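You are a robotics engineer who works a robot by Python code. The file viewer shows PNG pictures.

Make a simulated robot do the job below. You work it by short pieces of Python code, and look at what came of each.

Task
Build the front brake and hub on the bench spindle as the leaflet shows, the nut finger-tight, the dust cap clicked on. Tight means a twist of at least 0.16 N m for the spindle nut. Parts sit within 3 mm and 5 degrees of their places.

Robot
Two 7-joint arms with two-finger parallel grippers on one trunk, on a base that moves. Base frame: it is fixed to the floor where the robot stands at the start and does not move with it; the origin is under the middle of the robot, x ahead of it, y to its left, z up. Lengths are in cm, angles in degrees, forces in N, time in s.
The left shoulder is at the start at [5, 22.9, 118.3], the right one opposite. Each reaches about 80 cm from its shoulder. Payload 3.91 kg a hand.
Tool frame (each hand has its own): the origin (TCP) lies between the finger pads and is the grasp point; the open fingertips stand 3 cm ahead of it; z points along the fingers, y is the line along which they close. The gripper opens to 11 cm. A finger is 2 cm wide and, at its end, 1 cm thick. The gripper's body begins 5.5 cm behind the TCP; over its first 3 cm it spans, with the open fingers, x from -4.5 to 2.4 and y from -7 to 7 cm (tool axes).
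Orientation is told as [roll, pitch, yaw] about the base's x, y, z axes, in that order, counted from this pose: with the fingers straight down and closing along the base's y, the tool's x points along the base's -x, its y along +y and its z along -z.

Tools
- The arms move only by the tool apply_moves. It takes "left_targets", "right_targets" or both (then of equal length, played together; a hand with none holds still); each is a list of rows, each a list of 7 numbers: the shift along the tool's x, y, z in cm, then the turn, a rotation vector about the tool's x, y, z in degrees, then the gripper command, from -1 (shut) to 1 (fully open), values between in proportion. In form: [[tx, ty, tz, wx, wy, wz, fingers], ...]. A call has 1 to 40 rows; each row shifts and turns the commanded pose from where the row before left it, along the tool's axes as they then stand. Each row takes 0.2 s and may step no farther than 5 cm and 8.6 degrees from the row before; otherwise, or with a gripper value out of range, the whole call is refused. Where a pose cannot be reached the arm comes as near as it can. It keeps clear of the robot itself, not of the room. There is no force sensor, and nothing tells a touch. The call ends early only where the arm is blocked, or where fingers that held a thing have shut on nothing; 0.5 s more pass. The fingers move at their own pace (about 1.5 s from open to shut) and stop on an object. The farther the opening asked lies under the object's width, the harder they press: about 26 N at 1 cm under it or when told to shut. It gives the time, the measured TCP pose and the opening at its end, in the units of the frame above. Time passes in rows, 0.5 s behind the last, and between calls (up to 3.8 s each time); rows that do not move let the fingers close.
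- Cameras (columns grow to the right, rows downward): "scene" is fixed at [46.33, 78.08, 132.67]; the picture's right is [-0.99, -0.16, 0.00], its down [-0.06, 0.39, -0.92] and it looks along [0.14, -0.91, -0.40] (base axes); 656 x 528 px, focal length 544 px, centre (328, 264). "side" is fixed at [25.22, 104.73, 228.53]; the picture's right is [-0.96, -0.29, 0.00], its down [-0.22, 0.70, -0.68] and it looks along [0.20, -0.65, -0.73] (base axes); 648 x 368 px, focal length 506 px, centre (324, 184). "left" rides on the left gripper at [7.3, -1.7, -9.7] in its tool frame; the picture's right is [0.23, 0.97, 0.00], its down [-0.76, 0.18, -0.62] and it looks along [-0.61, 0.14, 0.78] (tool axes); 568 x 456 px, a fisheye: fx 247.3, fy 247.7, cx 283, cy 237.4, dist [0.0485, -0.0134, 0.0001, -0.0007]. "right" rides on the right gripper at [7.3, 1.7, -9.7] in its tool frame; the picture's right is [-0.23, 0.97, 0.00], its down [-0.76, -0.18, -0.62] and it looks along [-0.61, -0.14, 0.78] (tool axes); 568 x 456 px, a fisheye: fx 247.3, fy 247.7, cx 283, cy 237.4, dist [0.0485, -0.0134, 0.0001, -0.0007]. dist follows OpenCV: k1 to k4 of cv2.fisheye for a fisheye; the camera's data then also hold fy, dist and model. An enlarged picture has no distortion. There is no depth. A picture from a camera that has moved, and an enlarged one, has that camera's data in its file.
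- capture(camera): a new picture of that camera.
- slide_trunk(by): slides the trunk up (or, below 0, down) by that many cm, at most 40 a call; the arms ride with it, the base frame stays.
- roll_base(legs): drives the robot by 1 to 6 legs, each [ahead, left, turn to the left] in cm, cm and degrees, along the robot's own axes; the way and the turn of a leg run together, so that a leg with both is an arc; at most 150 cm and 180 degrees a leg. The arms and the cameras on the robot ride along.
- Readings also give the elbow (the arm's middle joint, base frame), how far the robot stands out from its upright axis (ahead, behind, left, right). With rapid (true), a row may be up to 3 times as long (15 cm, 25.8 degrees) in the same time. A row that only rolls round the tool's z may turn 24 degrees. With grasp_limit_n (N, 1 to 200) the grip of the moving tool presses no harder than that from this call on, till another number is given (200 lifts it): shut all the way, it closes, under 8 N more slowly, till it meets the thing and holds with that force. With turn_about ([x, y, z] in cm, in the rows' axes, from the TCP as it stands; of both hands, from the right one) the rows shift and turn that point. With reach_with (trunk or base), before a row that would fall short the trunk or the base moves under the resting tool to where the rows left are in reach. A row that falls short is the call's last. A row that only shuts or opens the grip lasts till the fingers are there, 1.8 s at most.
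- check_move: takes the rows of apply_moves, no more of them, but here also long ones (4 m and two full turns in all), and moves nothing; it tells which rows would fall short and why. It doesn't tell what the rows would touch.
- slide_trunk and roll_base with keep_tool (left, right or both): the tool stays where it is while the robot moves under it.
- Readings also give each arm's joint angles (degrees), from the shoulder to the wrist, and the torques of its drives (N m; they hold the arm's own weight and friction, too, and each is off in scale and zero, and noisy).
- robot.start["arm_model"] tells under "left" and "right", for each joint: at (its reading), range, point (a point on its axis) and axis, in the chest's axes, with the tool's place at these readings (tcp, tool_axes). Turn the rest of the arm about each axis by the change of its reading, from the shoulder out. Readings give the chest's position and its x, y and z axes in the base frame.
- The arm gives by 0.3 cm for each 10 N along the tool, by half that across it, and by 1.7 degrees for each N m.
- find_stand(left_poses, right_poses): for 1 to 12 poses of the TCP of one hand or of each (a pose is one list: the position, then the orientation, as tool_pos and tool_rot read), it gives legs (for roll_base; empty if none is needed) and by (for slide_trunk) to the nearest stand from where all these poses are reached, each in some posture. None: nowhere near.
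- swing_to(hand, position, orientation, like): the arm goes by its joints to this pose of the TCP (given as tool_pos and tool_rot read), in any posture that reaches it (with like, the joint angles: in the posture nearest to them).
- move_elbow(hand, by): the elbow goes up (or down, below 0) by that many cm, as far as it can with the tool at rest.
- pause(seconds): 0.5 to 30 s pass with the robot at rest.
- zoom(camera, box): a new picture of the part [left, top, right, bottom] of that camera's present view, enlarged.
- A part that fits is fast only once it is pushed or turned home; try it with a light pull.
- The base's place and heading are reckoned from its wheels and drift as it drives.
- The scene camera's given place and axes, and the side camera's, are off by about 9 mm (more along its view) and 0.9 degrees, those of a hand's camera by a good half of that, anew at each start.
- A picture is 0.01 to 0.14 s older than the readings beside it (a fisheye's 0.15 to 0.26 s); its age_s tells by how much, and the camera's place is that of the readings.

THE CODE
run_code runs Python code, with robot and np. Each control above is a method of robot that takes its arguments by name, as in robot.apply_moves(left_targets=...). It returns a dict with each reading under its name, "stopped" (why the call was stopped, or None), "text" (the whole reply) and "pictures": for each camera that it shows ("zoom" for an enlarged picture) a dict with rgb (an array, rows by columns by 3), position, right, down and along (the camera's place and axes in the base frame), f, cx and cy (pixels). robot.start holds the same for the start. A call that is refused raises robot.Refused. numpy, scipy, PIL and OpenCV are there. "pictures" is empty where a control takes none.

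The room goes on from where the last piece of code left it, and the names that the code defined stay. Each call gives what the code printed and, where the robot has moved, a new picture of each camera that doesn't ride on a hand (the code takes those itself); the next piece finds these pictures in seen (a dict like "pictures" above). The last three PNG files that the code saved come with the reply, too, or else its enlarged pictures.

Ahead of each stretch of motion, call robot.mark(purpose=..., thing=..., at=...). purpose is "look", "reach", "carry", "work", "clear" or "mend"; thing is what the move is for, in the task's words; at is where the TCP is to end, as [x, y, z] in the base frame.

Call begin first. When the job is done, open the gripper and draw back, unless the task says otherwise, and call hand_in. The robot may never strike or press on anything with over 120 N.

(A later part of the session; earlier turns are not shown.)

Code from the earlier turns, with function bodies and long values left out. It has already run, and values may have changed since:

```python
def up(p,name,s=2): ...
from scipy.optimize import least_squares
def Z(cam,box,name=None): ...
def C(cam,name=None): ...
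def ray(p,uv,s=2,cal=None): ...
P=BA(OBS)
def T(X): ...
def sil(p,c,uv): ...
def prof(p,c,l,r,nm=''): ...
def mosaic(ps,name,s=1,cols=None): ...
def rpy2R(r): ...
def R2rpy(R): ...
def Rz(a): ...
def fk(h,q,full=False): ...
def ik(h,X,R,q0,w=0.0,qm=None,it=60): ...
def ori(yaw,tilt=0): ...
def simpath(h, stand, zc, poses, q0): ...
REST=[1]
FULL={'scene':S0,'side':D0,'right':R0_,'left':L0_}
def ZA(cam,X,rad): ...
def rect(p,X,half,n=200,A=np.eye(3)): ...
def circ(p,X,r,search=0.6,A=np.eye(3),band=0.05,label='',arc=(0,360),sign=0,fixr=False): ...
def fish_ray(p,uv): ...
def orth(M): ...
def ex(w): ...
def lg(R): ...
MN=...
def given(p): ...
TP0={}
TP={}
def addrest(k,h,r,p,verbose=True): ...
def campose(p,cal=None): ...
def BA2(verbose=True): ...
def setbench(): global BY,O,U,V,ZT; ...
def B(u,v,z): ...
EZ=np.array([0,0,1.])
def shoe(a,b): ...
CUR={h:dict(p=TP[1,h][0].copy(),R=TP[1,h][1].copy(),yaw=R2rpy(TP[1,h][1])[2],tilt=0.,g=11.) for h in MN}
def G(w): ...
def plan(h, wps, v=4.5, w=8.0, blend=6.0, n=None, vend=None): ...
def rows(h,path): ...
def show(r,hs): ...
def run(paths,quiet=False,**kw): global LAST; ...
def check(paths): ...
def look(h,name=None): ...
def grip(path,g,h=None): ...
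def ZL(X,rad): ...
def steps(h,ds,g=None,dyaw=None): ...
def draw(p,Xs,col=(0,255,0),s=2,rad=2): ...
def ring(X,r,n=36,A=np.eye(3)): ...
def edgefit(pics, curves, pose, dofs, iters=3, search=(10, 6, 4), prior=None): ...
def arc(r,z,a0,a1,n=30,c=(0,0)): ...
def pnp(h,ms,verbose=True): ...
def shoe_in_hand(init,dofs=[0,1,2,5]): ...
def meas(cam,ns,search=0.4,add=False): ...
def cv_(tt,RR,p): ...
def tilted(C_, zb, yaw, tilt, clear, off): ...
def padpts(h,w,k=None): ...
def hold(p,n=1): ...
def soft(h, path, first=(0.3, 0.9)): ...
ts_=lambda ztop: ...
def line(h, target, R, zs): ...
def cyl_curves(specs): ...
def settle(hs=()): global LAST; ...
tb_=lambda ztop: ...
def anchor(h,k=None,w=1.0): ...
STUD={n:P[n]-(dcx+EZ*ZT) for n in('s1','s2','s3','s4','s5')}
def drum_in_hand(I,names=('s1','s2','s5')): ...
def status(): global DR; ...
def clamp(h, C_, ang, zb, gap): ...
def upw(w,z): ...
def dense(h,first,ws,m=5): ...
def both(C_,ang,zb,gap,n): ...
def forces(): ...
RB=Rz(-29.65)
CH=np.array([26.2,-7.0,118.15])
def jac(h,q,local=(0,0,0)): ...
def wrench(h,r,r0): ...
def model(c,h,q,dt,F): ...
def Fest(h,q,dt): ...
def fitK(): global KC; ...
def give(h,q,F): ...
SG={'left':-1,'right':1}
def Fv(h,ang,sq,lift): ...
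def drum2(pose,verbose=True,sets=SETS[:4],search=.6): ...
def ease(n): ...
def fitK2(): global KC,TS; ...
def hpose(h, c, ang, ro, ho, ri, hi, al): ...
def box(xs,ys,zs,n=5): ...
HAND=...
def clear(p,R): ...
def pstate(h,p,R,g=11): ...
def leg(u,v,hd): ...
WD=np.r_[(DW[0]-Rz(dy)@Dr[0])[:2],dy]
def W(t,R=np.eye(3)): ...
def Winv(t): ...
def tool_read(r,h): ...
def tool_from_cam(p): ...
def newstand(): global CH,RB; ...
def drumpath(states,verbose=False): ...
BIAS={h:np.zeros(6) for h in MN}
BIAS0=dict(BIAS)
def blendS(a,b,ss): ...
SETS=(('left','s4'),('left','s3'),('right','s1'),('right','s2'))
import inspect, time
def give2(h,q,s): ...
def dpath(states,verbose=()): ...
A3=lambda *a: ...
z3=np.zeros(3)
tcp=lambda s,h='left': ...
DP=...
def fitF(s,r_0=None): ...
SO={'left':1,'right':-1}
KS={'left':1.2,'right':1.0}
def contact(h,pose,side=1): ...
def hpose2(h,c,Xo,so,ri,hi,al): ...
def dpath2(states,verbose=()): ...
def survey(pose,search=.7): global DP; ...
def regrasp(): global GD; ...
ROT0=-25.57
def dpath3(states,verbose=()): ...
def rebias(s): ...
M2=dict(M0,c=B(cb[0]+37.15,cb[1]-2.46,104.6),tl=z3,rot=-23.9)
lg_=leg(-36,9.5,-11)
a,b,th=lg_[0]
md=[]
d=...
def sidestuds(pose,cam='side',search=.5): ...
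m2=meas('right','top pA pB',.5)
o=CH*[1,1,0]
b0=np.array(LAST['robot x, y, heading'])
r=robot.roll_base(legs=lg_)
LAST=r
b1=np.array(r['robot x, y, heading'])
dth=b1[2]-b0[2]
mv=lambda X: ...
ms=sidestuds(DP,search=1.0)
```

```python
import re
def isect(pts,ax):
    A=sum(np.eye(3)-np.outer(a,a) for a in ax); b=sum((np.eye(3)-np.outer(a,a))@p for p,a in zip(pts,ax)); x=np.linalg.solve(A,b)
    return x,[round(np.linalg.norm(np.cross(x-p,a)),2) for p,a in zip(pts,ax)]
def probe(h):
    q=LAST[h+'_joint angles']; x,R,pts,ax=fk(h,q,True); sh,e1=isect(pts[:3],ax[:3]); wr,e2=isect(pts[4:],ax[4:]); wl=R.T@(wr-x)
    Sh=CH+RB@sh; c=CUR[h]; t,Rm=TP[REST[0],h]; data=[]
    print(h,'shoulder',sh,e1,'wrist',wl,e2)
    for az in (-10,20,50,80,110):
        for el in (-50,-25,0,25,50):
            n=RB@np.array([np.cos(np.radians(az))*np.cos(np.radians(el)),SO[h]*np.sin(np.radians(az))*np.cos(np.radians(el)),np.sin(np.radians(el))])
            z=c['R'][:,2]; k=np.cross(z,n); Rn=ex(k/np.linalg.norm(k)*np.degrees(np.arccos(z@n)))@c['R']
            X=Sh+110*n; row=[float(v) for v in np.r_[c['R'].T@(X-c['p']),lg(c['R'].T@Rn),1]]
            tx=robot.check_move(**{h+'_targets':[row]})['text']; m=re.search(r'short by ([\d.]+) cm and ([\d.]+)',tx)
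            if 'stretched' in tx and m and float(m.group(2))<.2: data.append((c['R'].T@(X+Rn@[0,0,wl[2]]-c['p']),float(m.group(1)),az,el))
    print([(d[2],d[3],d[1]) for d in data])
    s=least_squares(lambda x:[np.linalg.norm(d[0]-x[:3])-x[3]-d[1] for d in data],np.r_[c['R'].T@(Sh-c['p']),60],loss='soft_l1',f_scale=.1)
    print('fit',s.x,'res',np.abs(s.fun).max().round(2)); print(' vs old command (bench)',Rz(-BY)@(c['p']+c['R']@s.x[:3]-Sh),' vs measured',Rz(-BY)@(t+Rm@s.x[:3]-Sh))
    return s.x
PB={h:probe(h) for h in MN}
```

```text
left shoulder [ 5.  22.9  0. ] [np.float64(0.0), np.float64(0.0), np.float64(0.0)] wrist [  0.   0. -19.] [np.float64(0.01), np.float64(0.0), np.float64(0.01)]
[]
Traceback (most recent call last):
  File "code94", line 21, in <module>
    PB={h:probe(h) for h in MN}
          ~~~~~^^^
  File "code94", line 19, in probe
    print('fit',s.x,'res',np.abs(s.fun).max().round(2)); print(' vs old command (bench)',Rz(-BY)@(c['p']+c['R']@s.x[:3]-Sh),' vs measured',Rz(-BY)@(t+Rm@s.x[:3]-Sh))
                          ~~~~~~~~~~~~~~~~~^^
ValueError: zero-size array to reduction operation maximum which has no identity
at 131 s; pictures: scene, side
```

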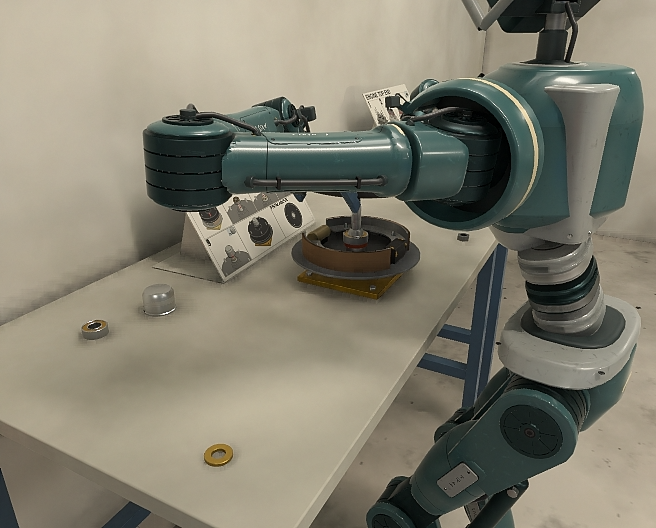

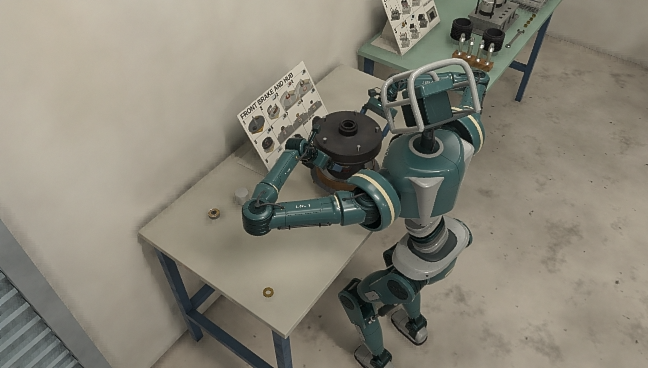

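```python
def probe_raw(h,az,el,D=95):
    Sh=CH+RB@[5,22.9*SO[h],0]; c=CUR[h]
    n=RB@np.array([np.cos(np.radians(az))*np.cos(np.radians(el)),SO[h]*np.sin(np.radians(az))*np.cos(np.radians(el)),np.sin(np.radians(el))])
    z=c['R'][:,2]; k=np.cross(z,n); Rn=ex(k/np.linalg.norm(k)*np.degrees(np.arccos(z@n)))@c['R']
    X=Sh+D*n; row=[float(v) for v in np.r_[c['R'].T@(X-c['p']),lg(c['R'].T@Rn),1]]
    return c['R'].T@(X-19*n-c['p']),robot.check_move(**{h+'_targets':[row]})['text']
for az,el in ((20,0),(50,-25),(80,-50),(20,25)):
    for D in (95,110): print(az,el,D,probe_raw('left',az,el,D)[1])
```

```text
20 0 95 left hand would fall short: row 1 (row 1: the arm is stretched; short by 18.1 cm and 24.0 degrees; no clear posture reaches the last pose from here; it does with the base 30.0 cm ahead and 0.0 to the left; with reach_with the robot looks for a place from which the rows are in reach)
20 0 110 left hand would fall short: row 1 (row 1: the arm is stretched; short by 36.7 cm and 41.0 degrees; no clear posture reaches the last pose from here; it does with the base 45.0 cm ahead and 0.0 to the left; with reach_with the robot looks for a place from which the rows are in reach)
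50 -25 95 left hand would fall short: row 1 (row 1: the arm is stretched; short by 17.9 cm and 20.0 degrees; no clear posture reaches the last pose from here; it does with the base 14.1 cm ahead and 14.1 to the left and the trunk moved by -15.0; with reach_with the robot looks for a place from which the rows are in reach)
50 -25 110 left hand would fall short: row 1 (row 1: the arm is stretched; short by 36.3 cm and 35.0 degrees; no clear posture reaches the last pose from here; it does with the base 21.2 cm ahead and 21.2 to the left and the trunk moved by -30.0; with reach_with the robot looks for a place from which the rows are in reach)
80 -50 95 left hand would fall short: row 1 (row 1: joint 3 at its end (1 is at the shoulder); short by 16.9 cm and 14.0 degrees; the last pose is in reach with the trunk moved by -30.0 cm; with reach_with the robot looks for a place from which the rows are in reach)
80 -50 110 left hand would fall short: row 1 (row 1: the arm is stretched; short by 34.2 cm and 25.0 degrees; no clear posture reaches the last pose from here; it does with the base 0.0 cm ahead and 20.0 to the left and the trunk moved by -30.0; with reach_with the robot looks for a place from which the rows are in reach)
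20 25 95 left hand would fall short: row 1 (row 1: the arm is stretched; short by 18.7 cm and 26.0 degrees; no clear posture reaches the last pose from here; it does with the base 30.0 cm ahead and 0.0 to the left; with reach_with the robot looks for a place from which the rows are in reach)
20 25 110 left hand would fall short: row 1 (row 1: the arm is stretched; short by 37.8 cm and 45.0 degrees; no clear posture reaches the last pose from here; it does with the base 60.0 cm ahead and 0.0 to the left; with reach_with the robot looks for a place from which the rows are in reach)
at 131 s; pictures: scene, side
```

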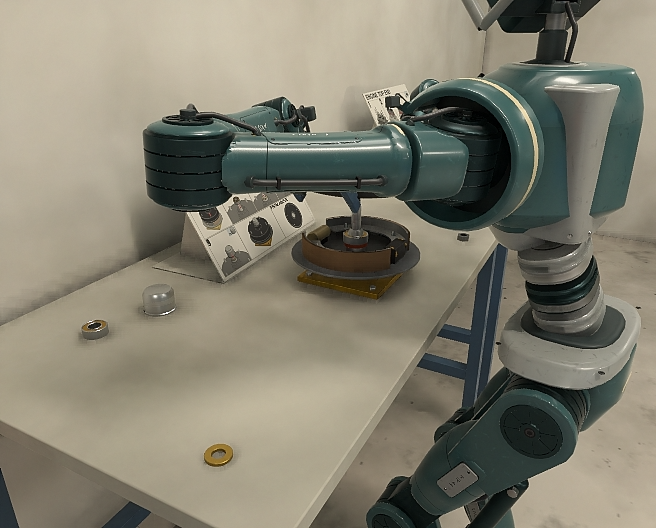

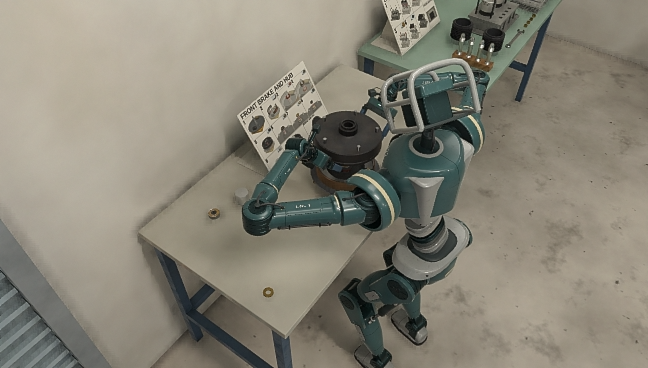

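```python
def probe(h,D0=72,D=90):
    Sh=CH+RB@[5,22.9*SO[h],0]; c=CUR[h]; t,Rm=TP[REST[0],h]; data=[]
    for az in (-5,25,55,85):
        for el in (-45,-20,0,25):
            n=RB@np.array([np.cos(np.radians(az))*np.cos(np.radians(el)),SO[h]*np.sin(np.radians(az))*np.cos(np.radians(el)),np.sin(np.radians(el))])
            z=c['R'][:,2]; k=np.cross(z,n); Rn=ex(k/np.linalg.norm(k)*np.degrees(np.arccos(z@n)))@c['R']
            row=[float(v) for v in np.r_[c['R'].T@(Sh+D0*n-c['p']),lg(c['R'].T@Rn),1]]
            tx=robot.check_move(**{h+'_targets':[row,[0,0,D-D0,0,0,0,1]]})['text']; m=re.search(r'short by ([\d.]+) cm and ([\d.]+)',tx)
            if 'row 2: the arm is stretched' in tx and 'row 1' not in tx and m: data.append((c['R'].T@(Sh+(D-19)*n-c['p']),float(m.group(1)),az,el))
            else: print(az,el,tx[:110])
    print([(d[2],d[3],d[1]) for d in data])
    s=least_squares(lambda x:[np.linalg.norm(d[0]-x[:3])-x[3]-d[1] for d in data],np.r_[c['R'].T@(Sh-c['p']),60],loss='soft_l1',f_scale=.1)
    print('fit',s.x,'res',np.abs(s.fun).max().round(2)); print(' vs old command (bench)',Rz(-BY)@(c['p']+c['R']@s.x[:3]-Sh),' vs measured',Rz(-BY)@(t+Rm@s.x[:3]-Sh))
    return s.x
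PB={h:probe(h) for h in MN}
```

```text
-5 -45 left hand would fall short: row 1, 2 (row 1: joint 5 at its end (1 is at the shoulder); short by 6.5 cm and 7.
-5 -20 left hand would fall short: row 1, 2 (row 1: joint 5 at its end (1 is at the shoulder); short by 5.1 cm and 9.
-5 0 left hand would fall short: row 1, 2 (row 1: joint 5 at its end (1 is at the shoulder); short by 5.0 cm and 9.
-5 25 left hand would fall short: row 1, 2 (row 1: joint 5 at its end (1 is at the shoulder); short by 5.4 cm and 10
25 -45 left hand would fall short: row 1, 2 (row 1: joint 5 at its end (1 is at the shoulder); short by 7.1 cm and 9.
25 -20 left hand would fall short: row 1, 2 (row 1: joint 5 at its end (1 is at the shoulder); short by 5.9 cm and 10
25 0 left hand would fall short: row 1, 2 (row 1: joint 5 at its end (1 is at the shoulder); short by 5.2 cm and 10
25 25 left hand would fall short: row 1, 2 (row 1: joint 5 at its end (1 is at the shoulder); short by 5.2 cm and 10
55 -45 left hand would fall short: row 1, 2 (row 1: joint 5 at its end (1 is at the shoulder); short by 9.1 cm and 11
55 -20 left hand would fall short: row 1, 2 (row 1: joint 5 at its end (1 is at the shoulder); short by 5.9 cm and 9.
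55 0 left hand would fall short: row 1, 2 (row 1: joint 5 at its end (1 is at the shoulder); short by 4.9 cm and 9.
55 25 left hand would fall short: row 1, 2 (row 1: joint 5 at its end (1 is at the shoulder); short by 5.2 cm and 9.
85 -45 left hand would fall short: row 1, 2 (row 1: joint 5 at its end (1 is at the shoulder); short by 8.4 cm and 9.
85 -20 left hand would fall short: row 1, 2 (row 1: joint 5 at its end (1 is at the shoulder); short by 6.5 cm and 8.
85 0 left hand would fall short: row 1, 2 (row 1: joint 5 at its end (1 is at the shoulder); short by 5.8 cm and 8.
85 25 left hand would fall short: row 1, 2 (row 1: joint 1, 6 at its end (1 is at the shoulder); short by 60.8 cm an
[]
Traceback (most recent call last):
  File "code96", line 16, in <module>
    PB={h:probe(h) for h in MN}
          ~~~~~^^^
  File "code96", line 14, in probe
    print('fit',s.x,'res',np.abs(s.fun).max().round(2)); print(' vs old command (bench)',Rz(-BY)@(c['p']+c['R']@s.x[:3]-Sh),' vs measured',Rz(-BY)@(t+Rm@s.x[:3]-Sh))
                          ~~~~~~~~~~~~~~~~~^^
ValueError: zero-size array to reduction operation maximum which has no identity
at 131 s; pictures: scene, side
```

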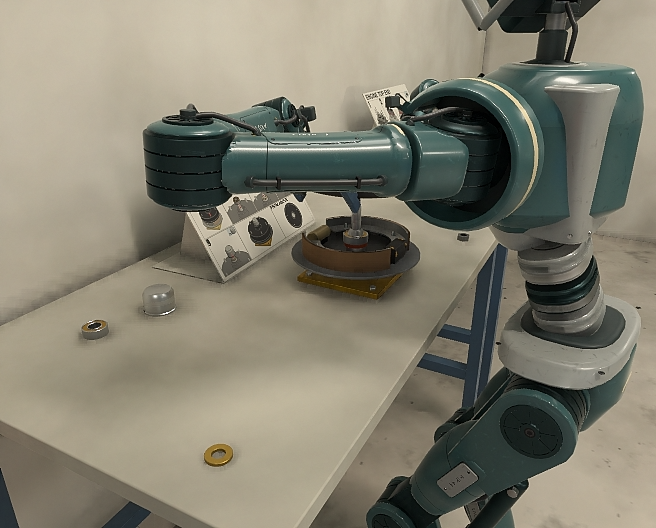

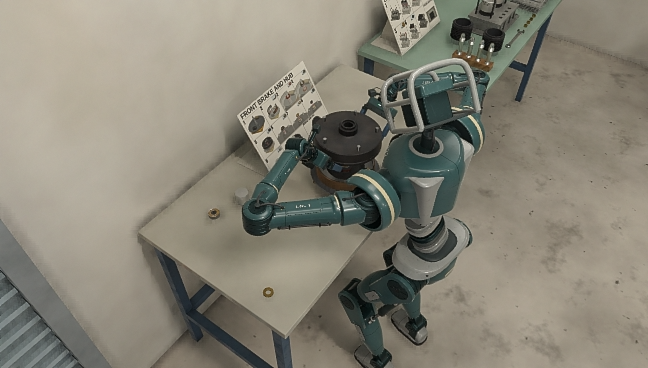

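```python
def probe(h,D0=50,D=72):
    Sh=CH+RB@[5,22.9*SO[h],0]; c=CUR[h]; t,Rm=TP[REST[0],h]; data=[]; wr=c['p']-19*c['R'][:,2]
    for az in (-30,-5,25,55):
        for el in (-45,-20,0,25):
            n=RB@np.array([np.cos(np.radians(az))*np.cos(np.radians(el)),SO[h]*np.sin(np.radians(az))*np.cos(np.radians(el)),np.sin(np.radians(el))])
            rw=[[float(v) for v in np.r_[c['R'].T@d_,0,0,0,1]] for d_ in (Sh+D0*n-wr,(D-D0)*n)]
            tx=robot.check_move(**{h+'_targets':rw})['text']; m=re.search(r'short by ([\d.]+) cm and ([\d.]+)',tx)
            if 'row 2: the arm is stretched' in tx and 'row 1' not in tx and m: data.append((c['R'].T@(Sh+D*n-c['p']),float(m.group(1)),az,el))
            else: print(az,el,tx[:110])
    print([(d[2],d[3],d[1]) for d in data])
    if len(data)<5: return
    s=least_squares(lambda x:[np.linalg.norm(d[0]-x[:3])-x[3]-d[1] for d in data],np.r_[c['R'].T@(Sh-c['p']),60],loss='soft_l1',f_scale=.1)
    print('fit',s.x,'res',np.abs(s.fun).max().round(2)); print(' vs old command (bench)',Rz(-BY)@(c['p']+c['R']@s.x[:3]-Sh),' vs measured',Rz(-BY)@(t+Rm@s.x[:3]-Sh))
    return s.x
PB={h:probe(h) for h in MN}
```

```text
-30 -20 left hand would fall short: row 2 (row 2: joint 2 at its end (1 is at the shoulder); short by 11.5 cm and 0.0 
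-30 0 left hand would fall short: row 2 (row 2: joint 2 at its end (1 is at the shoulder); short by 11.3 cm and 0.0 
25 25 left hand would fall short: row 2 (row 2: joint 6 at its end (1 is at the shoulder); short by 11.3 cm and 0.0 
55 0 left hand would fall short: row 2 (row 2: joint 6 at its end (1 is at the shoulder); short by 11.0 cm and 0.0 
55 25 left hand would fall short: row 1, 2 (row 1: joint 1, 6 at its end (1 is at the shoulder); short by 1.3 cm and
[(-30, -45, 11.4), (-30, 25, 11.4), (-5, -45, 11.5), (-5, -20, 11.4), (-5, 0, 11.4), (-5, 25, 11.2), (25, -45, 11.4), (25, -20, 11.3), (25, 0, 11.3), (55, -45, 11.0), (55, -20, 11.0)]
fit [ -3.4   30.32 -19.52  61.18] res 0.11
 vs old command (bench) [-0.53  0.38  0.24]  vs measured [-0.06  0.41 -0.06]
-30 0 right hand would fall short: row 2 (row 2: joint 2 at its end (1 is at the shoulder); short by 11.1 cm and 0.0
-30 25 right hand would fall short: row 2 (row 2: joint 2 at its end (1 is at the shoulder); short by 11.0 cm and 0.0
-5 -20 right hand would fall short: row 2 (row 2: joint 4 at its end (1 is at the shoulder); short by 11.2 cm and 0.0
25 -20 right hand would fall short: row 2 (row 2: joint 4 at its end (1 is at the shoulder); short by 11.2 cm and 0.0
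25 25 right hand would fall short: row 2 (row 2: joint 6 at its end (1 is at the shoulder); short by 11.6 cm and 0.0
55 0 right hand would fall short: row 2 (row 2: joint 6 at its end (1 is at the shoulder); short by 11.9 cm and 0.0
55 25 right hand would fall short: row 1, 2 (row 1: joint 6 at its end (1 is at the shoulder); short by 4.5 cm and 0
[(-30, -45, 11.1), (-30, -20, 11.3), (-5, -45, 11.3), (-5, 0, 11.2), (-5, 25, 11.0), (25, -45, 11.3), (25, 0, 11.2), (55, -45, 11.1), (55, -20, 11.3)]
fit [  2.42 -32.27 -14.82  61.45] res 0.14
 vs old command (bench) [-0.66  0.28  0.36]  vs measured [-0.41 -0.17 -0.21]
at 131 s; pictures: scene, side
```

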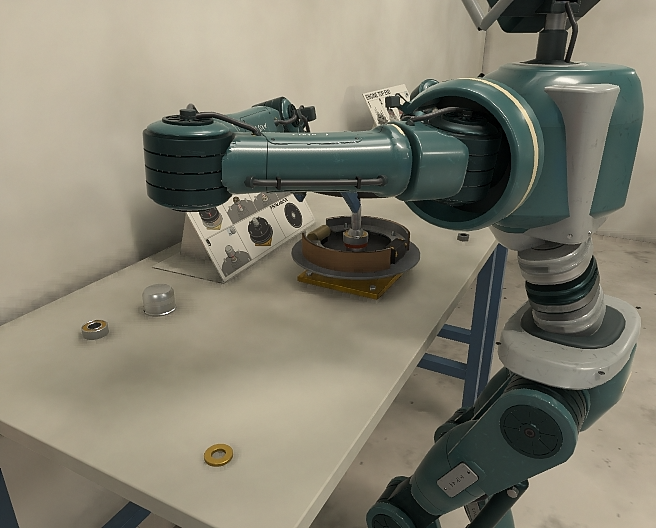

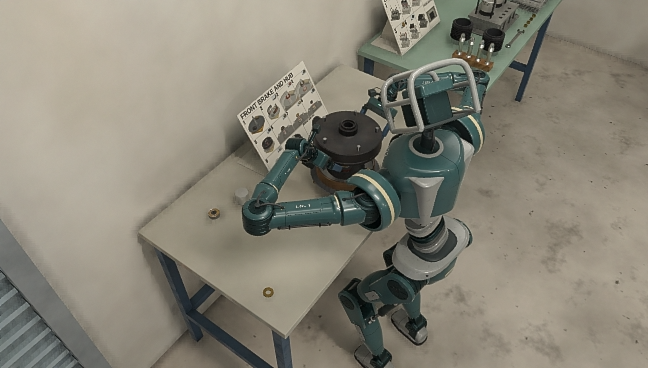

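```python
def ask(h,Wp):
    c=CUR[h]; wr=c['p']-19*c['R'][:,2]
    return robot.check_move(**{h+'_targets':[[float(v) for v in np.r_[c['R'].T@(Wp-wr),0,0,0,1]]]})['text']
h='left'; Sh=CH+RB@[5,22.9,0]; t0=time.time()
for az in (0,60):
  for D in (56,59,61,63):
    n=RB@Rz(az)@[1,0,0]; print(az,D,ask(h,Sh-38*EZ+D*n)[30:230])
print(time.time()-t0)
```

```text
0 56 w 1 (row 1: the arm is stretched; short by 7.9 cm and 0.0 degrees; the last pose is in reach with the trunk moved by -15.0 cm; with reach_with the robot looks for a place from which the rows are in re
0 59 w 1 (row 1: the arm is stretched; short by 10.5 cm and 0.0 degrees; the last pose is in reach with the trunk moved by -25.0 cm; with reach_with the robot looks for a place from which the rows are in r
0 61 w 1 (row 1: the arm is stretched; short by 12.2 cm and 0.0 degrees; no clear posture reaches the last pose from here; it does with the base 10.0 cm ahead and 0.0 to the left and the trunk moved by -15
0 63 w 1 (row 1: the arm is stretched; short by 14.0 cm and 0.0 degrees; no clear posture reaches the last pose from here; it does with the base 10.0 cm ahead and 0.0 to the left and the trunk moved by -30
60 56 w 1 (row 1: the arm is stretched; short by 7.7 cm and 0.0 degrees; the last pose is in reach with the trunk moved by -15.0 cm; with reach_with the robot looks for a place from which the rows are in re
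60 59 w 1 (row 1: the arm is stretched; short by 10.4 cm and 0.0 degrees; the last pose is in reach with the trunk moved by -25.0 cm; with reach_with the robot looks for a place from which the rows are in r
60 61 w 1 (row 1: the arm is stretched; short by 12.3 cm and 0.0 degrees; the last pose is in reach with the trunk moved by -35.0 cm; with reach_with the robot looks for a place from which the rows are in r
60 63 w 1 (row 1: the arm is stretched; short by 14.2 cm and 0.0 degrees; no clear posture reaches the last pose from here; it does with the base 7.1 cm ahead and 7.1 to the left and the trunk moved by -30.
7.639540433883667
at 131 s; pictures: scene, side
```

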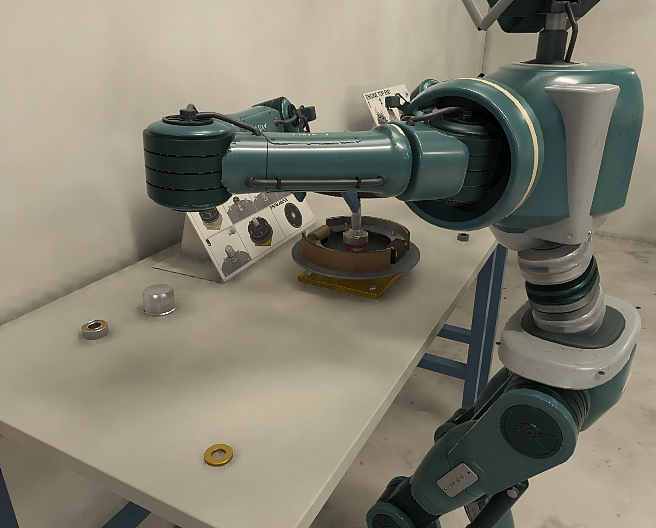

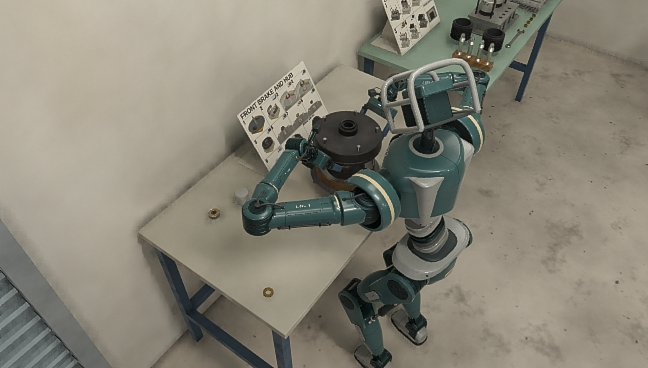

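```python
def bound(h,az,dz):
    Sh=CH+RB@[5,22.9*SO[h],0]; n=RB@Rz(az*SO[h])@[1,0,0]; lo,hi=58.,64.
    for i in range(6):
        D=(lo+hi)/2; tx=ask(h,Sh+dz*EZ+D*n)
        if 'no clear posture' in tx: hi=D
        else: lo=D
    Wp=Sh+dz*EZ+(lo+hi)/2*n; c=CUR[h]; t,Rm=TP[REST[0],h]; Wm=t+Rm@c['R'].T@(Wp-c['p'])
    print(h,az,dz,'reach if old command %.2f'%((lo+hi)/2),' if reset %.2f'%np.linalg.norm(Wm-Sh-dz*EZ))
for az in (-10,70):
    for dz in (-35,-10): bound('left',az,dz)
```

```text
left -10 -35 reach if old command 60.77  if reset 60.27
left -10 -10 reach if old command 60.77  if reset 60.93
left 70 -35 reach if old command 60.86  if reset 62.01
left 70 -10 reach if old command 60.86  if reset 61.37
at 131 s; pictures: scene, side
```

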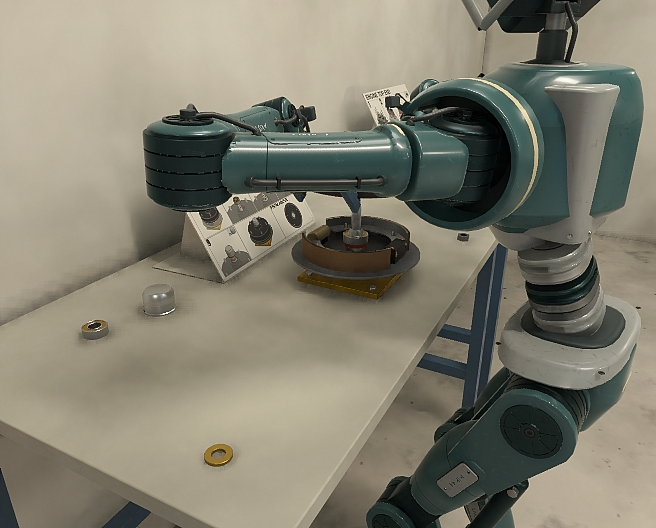

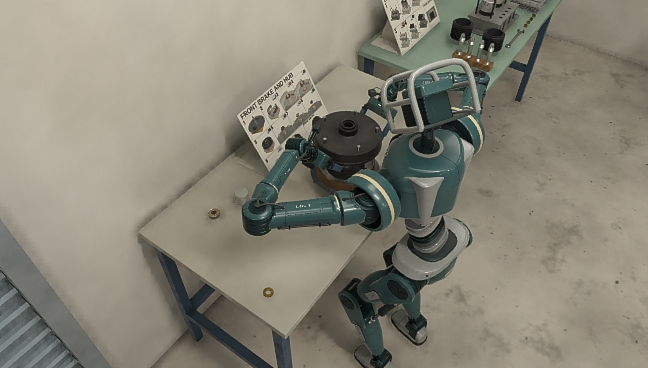

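```python
for az in (-10,70):
    for dz in (-35,-10): bound('right',az,dz)
```

```text
right -10 -35 reach if old command 61.05  if reset 60.42
right -10 -10 reach if old command 61.05  if reset 61.06
right 70 -35 reach if old command 60.20  if reset 61.50
right 70 -10 reach if old command 60.20  if reset 60.91
at 131 s; pictures: scene, side
```

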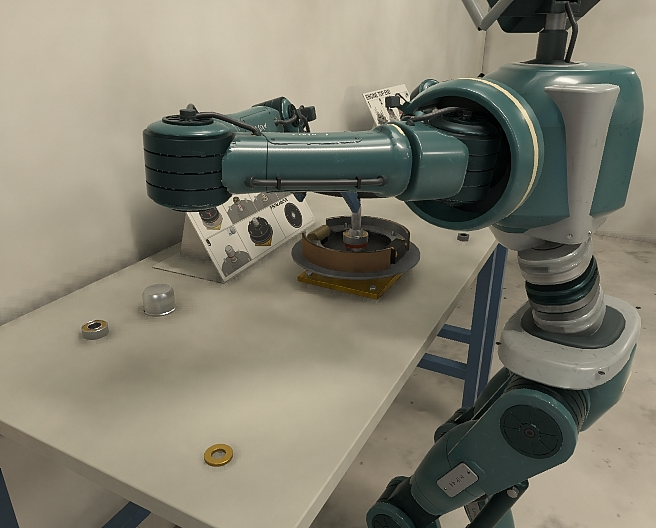

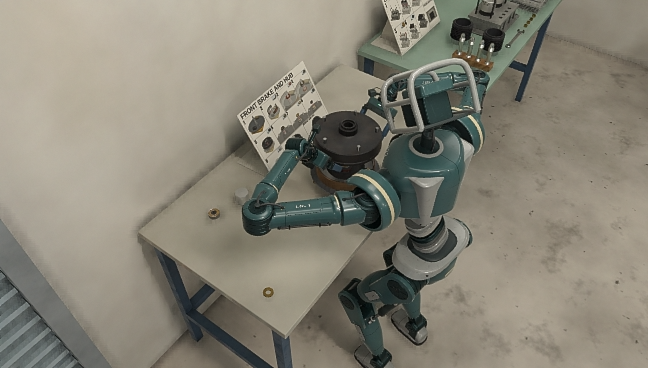

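```python
def drum3(pose,cams=('side',),wd=(.5,.5,.25),skip=(),search=.5,extra=()):
    global WD
    td,Rd=pose; obs=[]
    for c in cams: FULL[c]=C(c)
    for h,n in list(SETS)+[(c,n) for c in cams for n in STUD]:
        if (h,n) in skip: continue
        X=td+Rd@STUD[n]; m=circ(ZA(h,X,2.2),X,.532,search=search,A=Rd,label=n)
        if abs(m['r']-.534)<.013: obs.append((STUD[n],m,h,n))
    k=REST[0]; o0=CH*[1,1,0]
    def res(x):
        for i,h in enumerate(MN):
            t,R=TP0[k,h]; y=x[9+6*i:15+6*i]; TP[k,h]=(Rz(x[8])@(t-o0)+o0+np.r_[x[6:8],0]+y[:3],ex(y[3:])@Rz(x[8])@R)
        out=[x[6:9]/np.array(wd),x[9:]/np.array(([.07]*3+[.08]*3)*2)]
        for l,m,h,n in obs+[(None,m,m['p']['cam'],m['n']) for m in extra]:
            X=P[n] if l is None else td+x[:3]+ex(x[3:6])@Rd@l; o,d=ray(m['p'],m['uv']); L=np.linalg.norm(X-o)
            out.append(np.cross(X-o,d)/(.015 if l is not None else .04))
        return np.concatenate(out)
    s=least_squares(res,np.zeros(21),loss='soft_l1',f_scale=1.5); e=res(s.x); x=s.x
    td,Rd=td+x[:3],ex(x[3:6])@Rd; sd=np.sqrt(np.diag(np.linalg.inv(s.jac.T@s.jac)))
    print('drum',T(td),'tilt(u,v)',(Rz(-BY)@np.degrees(np.cross(EZ,Rd[:,2])))[:2],'rot %.1f'%lg(Rd)[2],'sd',sd[:6],'\n base',x[6:9],'hands',x[9:],'\n',[(h,n,round(np.linalg.norm(e[15+3*i:18+3*i]),1)) for i,(l,m,h,n) in enumerate(obs)])
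    return (td,Rd),x[6:9],[o[1]['vis'] for o in obs]
D3,dw,vis=drum3(DP); mosaic(vis,'v.png',cols=5)
for h in MN:
    q=dict(FULL[h]); q.pop('_v',None); draw(q,ring(B(0,0,89.5),13.45,90),rad=1); draw(q,ring(D3[0],12.5,120,D3[1]),(255,0,0),rad=1); up(q['_v'][300:600,300:900],h+'.png',2)
```

```text
drum [ -0.92   0.91 104.57] tilt(u,v) [ 1.87 -0.14] rot -34.5 sd [0.02 0.06 0.05 0.1  0.08 0.07] 
 base [-0.14 -0.04 -0.03] hands [ 0.01 -0.04 -0.07  0.01 -0.01  0.02 -0.01  0.04  0.04  0.01  0.01 -0.01] 
 [('left', 's4', np.float64(0.1)), ('left', 's3', np.float64(0.3)), ('right', 's1', np.float64(0.1)), ('right', 's2', np.float64(0.2)), ('side', 's2', np.float64(0.2)), ('side', 's3', np.float64(0.5)), ('side', 's4', np.float64(0.5)), ('side', 's5', np.float64(0.1))]
at 131 s; pictures: v.png, left.png, right.png
```

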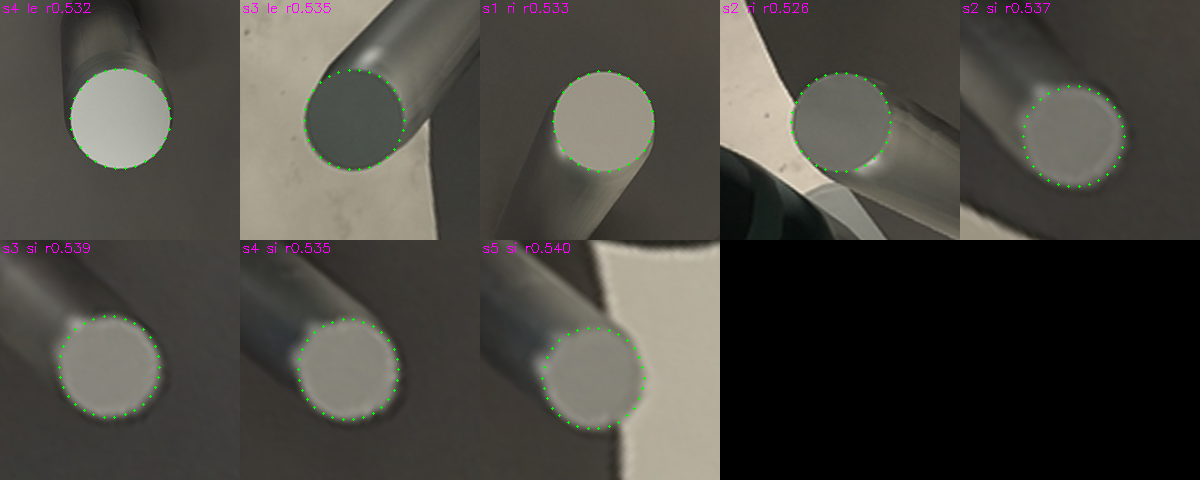

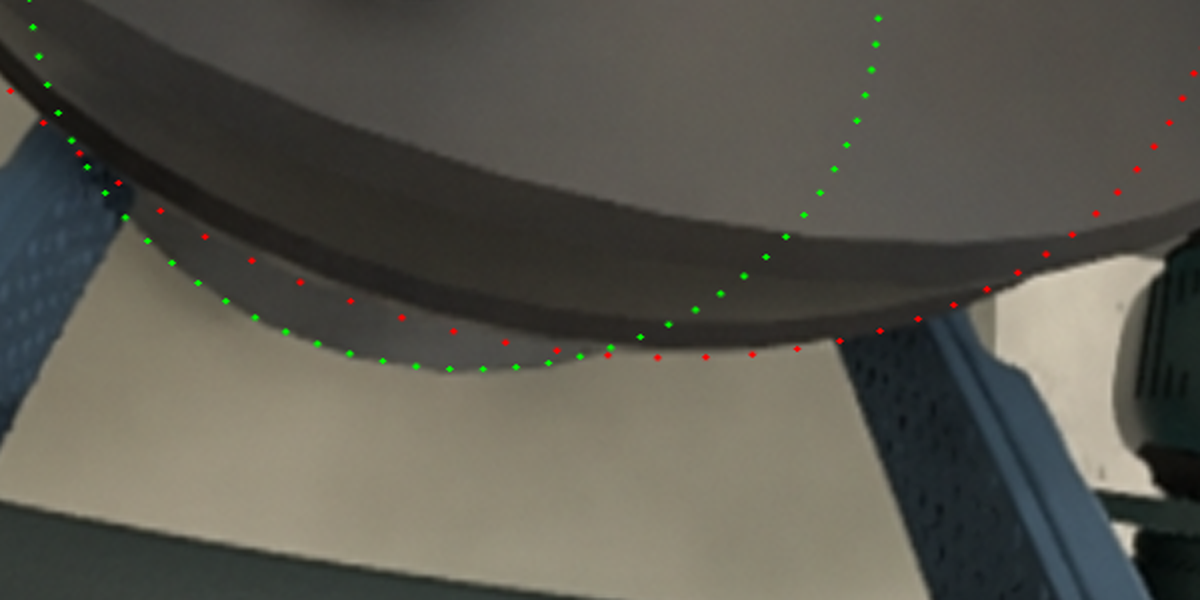

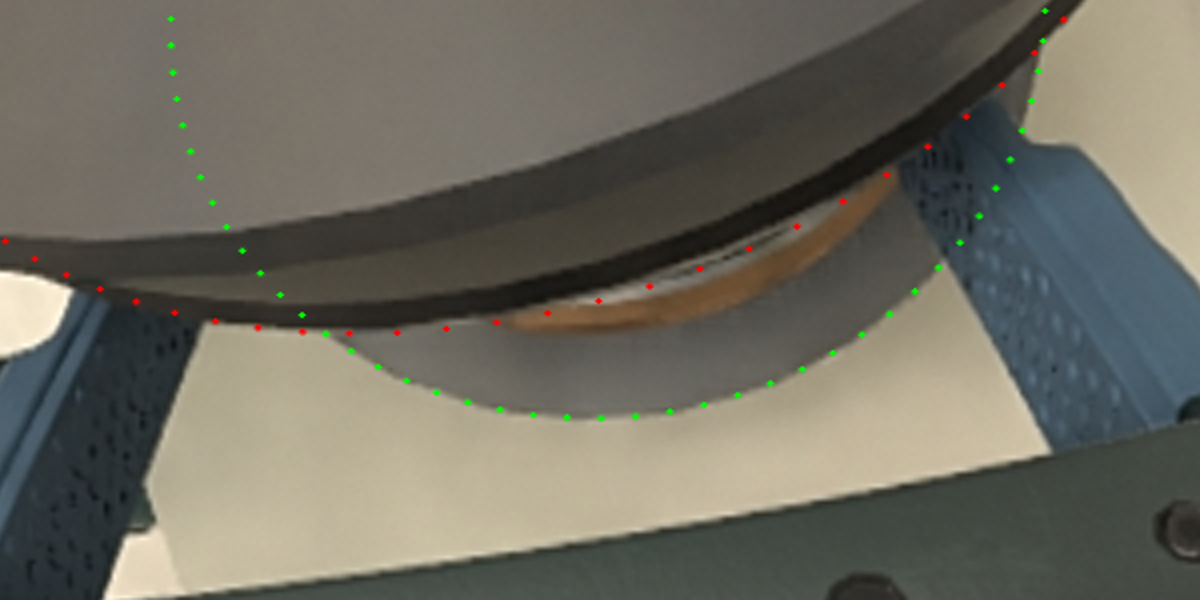

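```python
WD=np.array(WD,float); WD[:2]+=dw[:2]
for h in MN: CUR[h]['p']=CUR[h]['p']+np.r_[dw[:2],0]
keep={h:TP[REST[0],h] for h in MN}; newstand()
for h in MN: TP[REST[0],h]=keep[h]
DP=D3
p=ZA('scene',B(0,0,94),15)
draw(p,ring(B(0,0,93.5),11.1,90),s=1,rad=1); draw(p,ring(B(0,0,89.5),13.45,90),s=1,rad=1)
for h in MN: draw(p,padpts(h,11),(255,0,0),s=1,rad=1)
up(p['_v'],'a.png',1)
vs=[]
for sg in (1,-1):
    X=B(0,0,93)+sg*11.1*np.array(campose(p)[1][:,0]); q=ZA('scene',X,2.5); draw(q,ring(B(0,0,93.5),11.1,360),s=1,rad=1); draw(q,ring(B(0,0,89.5),13.45,360),s=1,rad=1); vs.append(q['_v'])
mosaic(vs,'b.png')
q=ZA('right',B(-1,-11,93),4); draw(q,ring(B(0,0,93.5),11.1,360),s=1,rad=1);  draw(q,ring(B(0,0,89.6),11.1,360),(255,0,0),s=1,rad=1); draw(q,ring(B(0,0,89.5),13.45,360),s=1,rad=1); up(q['_v'],'c.png',1)
```

```text
robot [-36.64  10.14 117.88] -10.340034295259269
at 131 s; pictures: a.png, b.png, c.png
```

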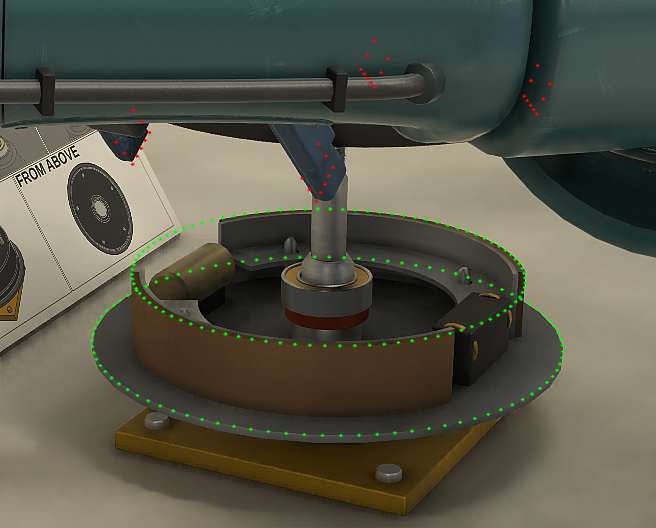

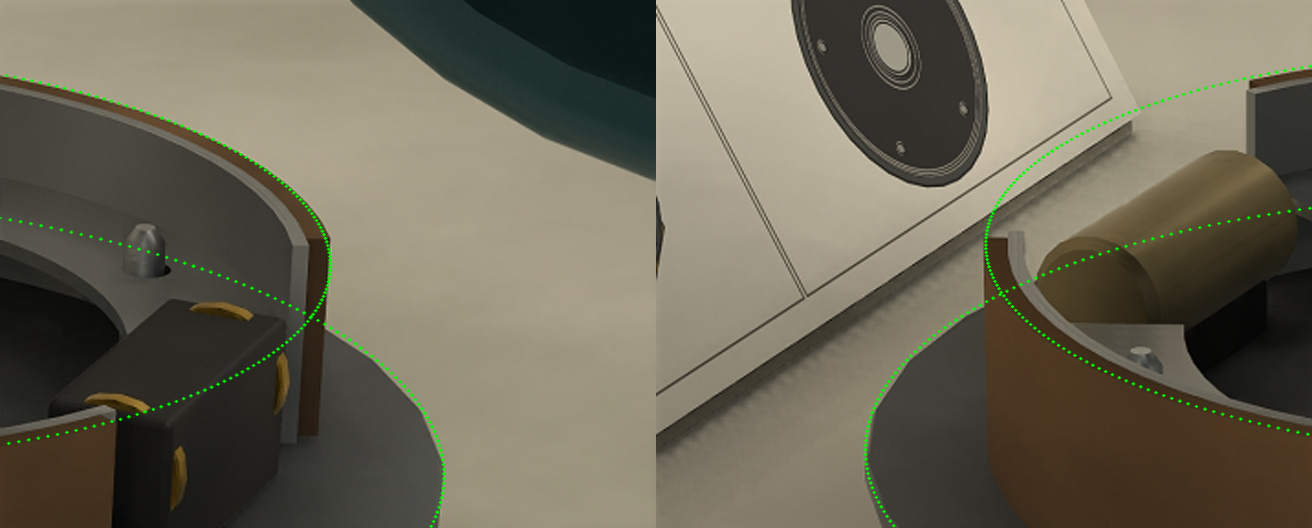

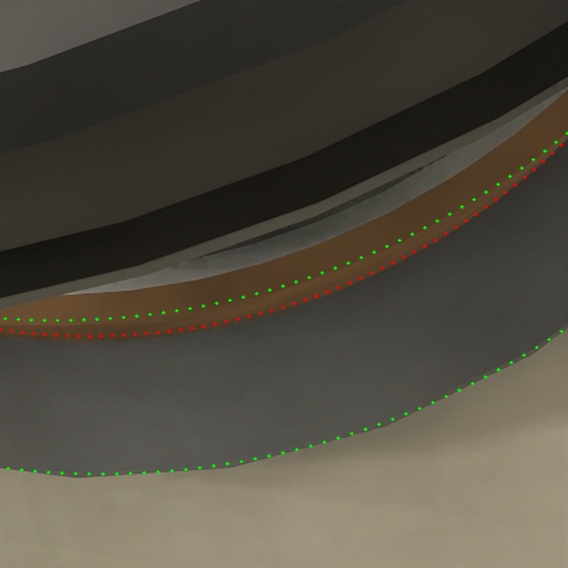

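```python
def dpath3(states,verbose=()):
    out={}
    for h in MN:
        q=np.array(LAST[h+'_joint angles']); out[h]=[]; k=list(MN).index(h)
        for i,s in enumerate(states):
            Rd=ex(s['tl'])@Rz(s['rot']); p,R=s['c']+Rd@GD[h][0],Rd@GD[h][1]
            pv=p+R@[1,0,3-SM[h]]; R=R@ex([0,s['al'][k]-AL[h],0]); p=pv-R@[1,0,3-s['s'][k]]
            ang=90+s['rot']-ROT0; p=p-SG[h]*s['out']*(Rz(BY+ang)@[1,0,0])
            q,e=ik(h,RB.T@(p-CH),RB.T@R,q); g,dt=give2(h,q,dict(s,ang=ang,ho=None,hi=None)); g=g*KS[h]+BIAS[h]*s.get('bw',1)+BIAS0[h]*(1-s.get('bw',1))
            out[h].append(pstate(h,p-g[:3],ex(-g[3:])@R))
            if i in verbose or i-len(states) in verbose: print(i,h,T(p),'cmd',T(p-g[:3]),np.round(q),'e %.2f'%e,'give',Rz(-BY)@g[:3],Rz(-BY)@g[3:],'clr',clear(p,R)[1:])
    return out
def rebias(s):
    global SM,AL
    regrasp(); SM={h:(contact(h,DP)[1]+contact(h,DP,-1)[1])/2 for h in MN}; AL={h:np.degrees(np.arcsin(GD[h][1][2,0])) for h in MN}
    s=dict(s,c=DP[0],tl=np.degrees(np.cross(EZ,DP[1][:,2])),bw=1,out=0,al=A3(*AL.values()),s=A3(*SM.values())); s['rot']=lg(ex(-s['tl'])@DP[1])[2]
    for it in range(2):
        pp=dpath3([s])
        for h in MN: BIAS[h]=BIAS[h]+np.r_[pp[h][0]['p']-CUR[h]['p'],lg(pp[h][0]['R']@CUR[h]['R'].T)]
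    for h in MN: BIAS0[h]=BIAS[h].copy()
    print('bias',BIAS,'al',s['al'],'s',s['s']); return s
N0=rebias(M2)
# on the way up the bias changed by about -+0.5 cm in z over 17 cm: expect half of it back
BIAS0['left'][2]-=0.15; BIAS0['right'][2]+=0.15
N1=dict(N0,c=B(0,0,102.6),tl=z3,rot=-34.9,al=A3(38,39),Fo=A3(14,16.5,4),Fi=A3(14,16.5,-4),bw=.8)
N2=dict(N1,c=B(0,0,96.0),al=A3(30,30),Fo=A3(15.5,16.5,4),Fi=A3(15.5,16.5,-4),bw=0)
pp=dpath3(blendS(N0,N1,[.12,.38,.7,1])+blendS(N1,N2,[.17,.36,.56,.75,.91,1]),verbose=[0,3,-1])
txt=robot.check_move(**{h+'_targets':rows(h,p) for h,p in pp.items()})['text']; print(txt)
def survey3(pose,cams=('side',),search=.7,**kw):
    global DP
    look('left','l.png'); look('right','r.png')
    DP,vis=drum2(pose,sets=SETS,search=search,verbose=False)
    DP,dw,vis=drum3(DP,cams,wd=(.05,.05,.05),**kw); forces()
    for h in MN:
        t,R=TP[REST[0],h]; a,b=contact(h,DP),contact(h,DP,-1); tips=[T(t+R@[1,y*SO[h],3]) for y in (5.55,-5.55)]
        print(h,'al %.1f'%np.degrees(np.arcsin(R[2,0])),'outer s %.2f r %.2f'%a[1:],'inner s %.2f r %.2f'%b[1:],'tips r',np.hypot(*np.array(tips).T[:2]),'z',np.array(tips)[:,2],'clr',clear(t,R)[1:],'give',Rz(-BY)@(t-CUR[h]['p']))
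    return vis
if 'every row is in reach' in txt:
    robot.mark(purpose='carry',thing='brake drum',at=Winv(pp['left'][-1]['p']))
    run(pp,quiet=True); settle(['left','right'])
    vis=survey3((N2['c'],Rz(N2['rot'])),search=.9)
    p=ZA('scene',B(0,0,95),15); up(p,'a.png',2)
```

```text
bias {'left': array([ 0.22, -0.45, -0.14, -1.16,  0.59, -0.03]), 'right': array([-0.05, -0.42, -0.36,  1.09,  0.09, -0.5 ])} al [43.15 40.81] s [1.98 1.93]
0 left [  0.68  13.16 104.76] cmd [  0.45  12.85 106.29] [ 97.  60. -95. 128. -70.  51. -26.] e 0.00 give [ 0.23  0.31 -1.53] [ 2.21  0.84 -0.28] clr [12.28  8.35]
3 left [  1.57  12.35 102.79] cmd [  1.33  11.93 104.44] [ 96.  57. -97. 125. -73.  51. -24.] e 0.01 give [ 0.24  0.42 -1.65] [ 2.39  0.86 -0.17] clr [10.26  6.33]
9 left [ 1.57 12.31 96.38] cmd [ 1.33 11.66 98.31] [  93.   51. -104.  123.  -85.   51.  -19.] e 0.00 give [ 0.24  0.65 -1.93] [2.75 0.93 0.14] clr [3.73 0.69]
0 right [ -3.27 -11.45 104.14] cmd [ -3.16 -10.43 105.59] [ 80.  69. -78. 124. -64.  61. -41.] e 0.00 give [-0.11 -1.02 -1.45] [-1.6   1.51 -0.43] clr [11.57  7.5 ]
3 right [ -2.55 -12.23 102.8 ] cmd [ -2.41 -11.14 104.29] [ 80.  68. -79. 122. -67.  63. -40.] e 0.00 give [-0.13 -1.09 -1.49] [-1.71  1.62 -0.52] clr [10.19  6.27]
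9 right [ -2.53 -12.19  96.43] cmd [ -2.31 -10.93  97.93] [ 77.  63. -85. 122. -80.  63. -35.] e 0.00 give [-0.22 -1.26 -1.5 ] [-1.93  1.81 -0.67] clr [3.68 0.64]
every row is in reach
t 133.5 stopped None chest [25.77, -6.1, 117.88]
left bench [ 1.67 12.31 96.64] d [ 0.53  0.51 -1.67] drot [2.84 0.12 0.45] grip 11.02 
  q [92.5, 51.5, -102.4, 123.3, -85.0, 51.6, -18.4] tau [20.55, -11.67, 19.2, 7.82, 1.49, -10.18, -0.01] elbow [ -3.11  51.   118.51]
right bench [ -2.38 -12.2   96.5 ] d [-0.47 -1.18 -1.43] drot [-1.36  2.54 -0.77] grip 11.02 
  q [76.6, 63.1, -83.9, 121.3, -80.7, 63.6, -34.9] tau [17.54, -9.04, 17.61, 9.51, 4.47, -6.92, -0.08] elbow [-25.97 -42.06 114.77]
left cam-derived d [ 0.41  0.57 -1.63] [ 2.94 -0.07  0.42]
right cam-derived d [-0.52 -1.19 -1.41] [-1.46  2.64 -0.83]
drum [ 0.06 -0.08 96.16] tilt(u,v) [ 0.46 -0.12] rot -34.8 sd [0.01 0.04 0.04 0.07 0.08 0.05] 
 base [-0.02 -0.02 -0.03] hands [-0.02 -0.05  0.    0.01 -0.    0.01 -0.02  0.01  0.01  0.01  0.01 -0.02] 
 [('left', 's4', np.float64(0.1)), ('left', 's3', np.float64(0.1)), ('right', 's1', np.float64(0.3)), ('right', 's2', np.float64(0.3)), ('side', 's1', np.float64(0.1)), ('side', 's2', np.float64(0.2)), ('side', 's3', np.float64(0.6)), ('side', 's4', np.float64(0.3)), ('side', 's5', np.float64(0.1))]
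left squeeze 41 lift 21 side 5 | give in 0.60 up 1.65
right squeeze 26 lift 28 side 0 | give in 1.32 up 1.41
left al 30.0 outer s 1.88 r 12.28 inner s 2.00 r 12.38 tips r [11.36 11.45] z [94.61 94.52] clr [4.02 0.91] give [ 0.26  0.57 -1.65]
right al 29.7 outer s 1.74 r 12.27 inner s 2.08 r 12.40 tips r [11.55 11.55] z [94.56 94.26] clr [3.75 0.74] give [-0.14 -1.32 -1.41]
at 134 s; pictures: scene, side, l.png, r.png, a.png
```

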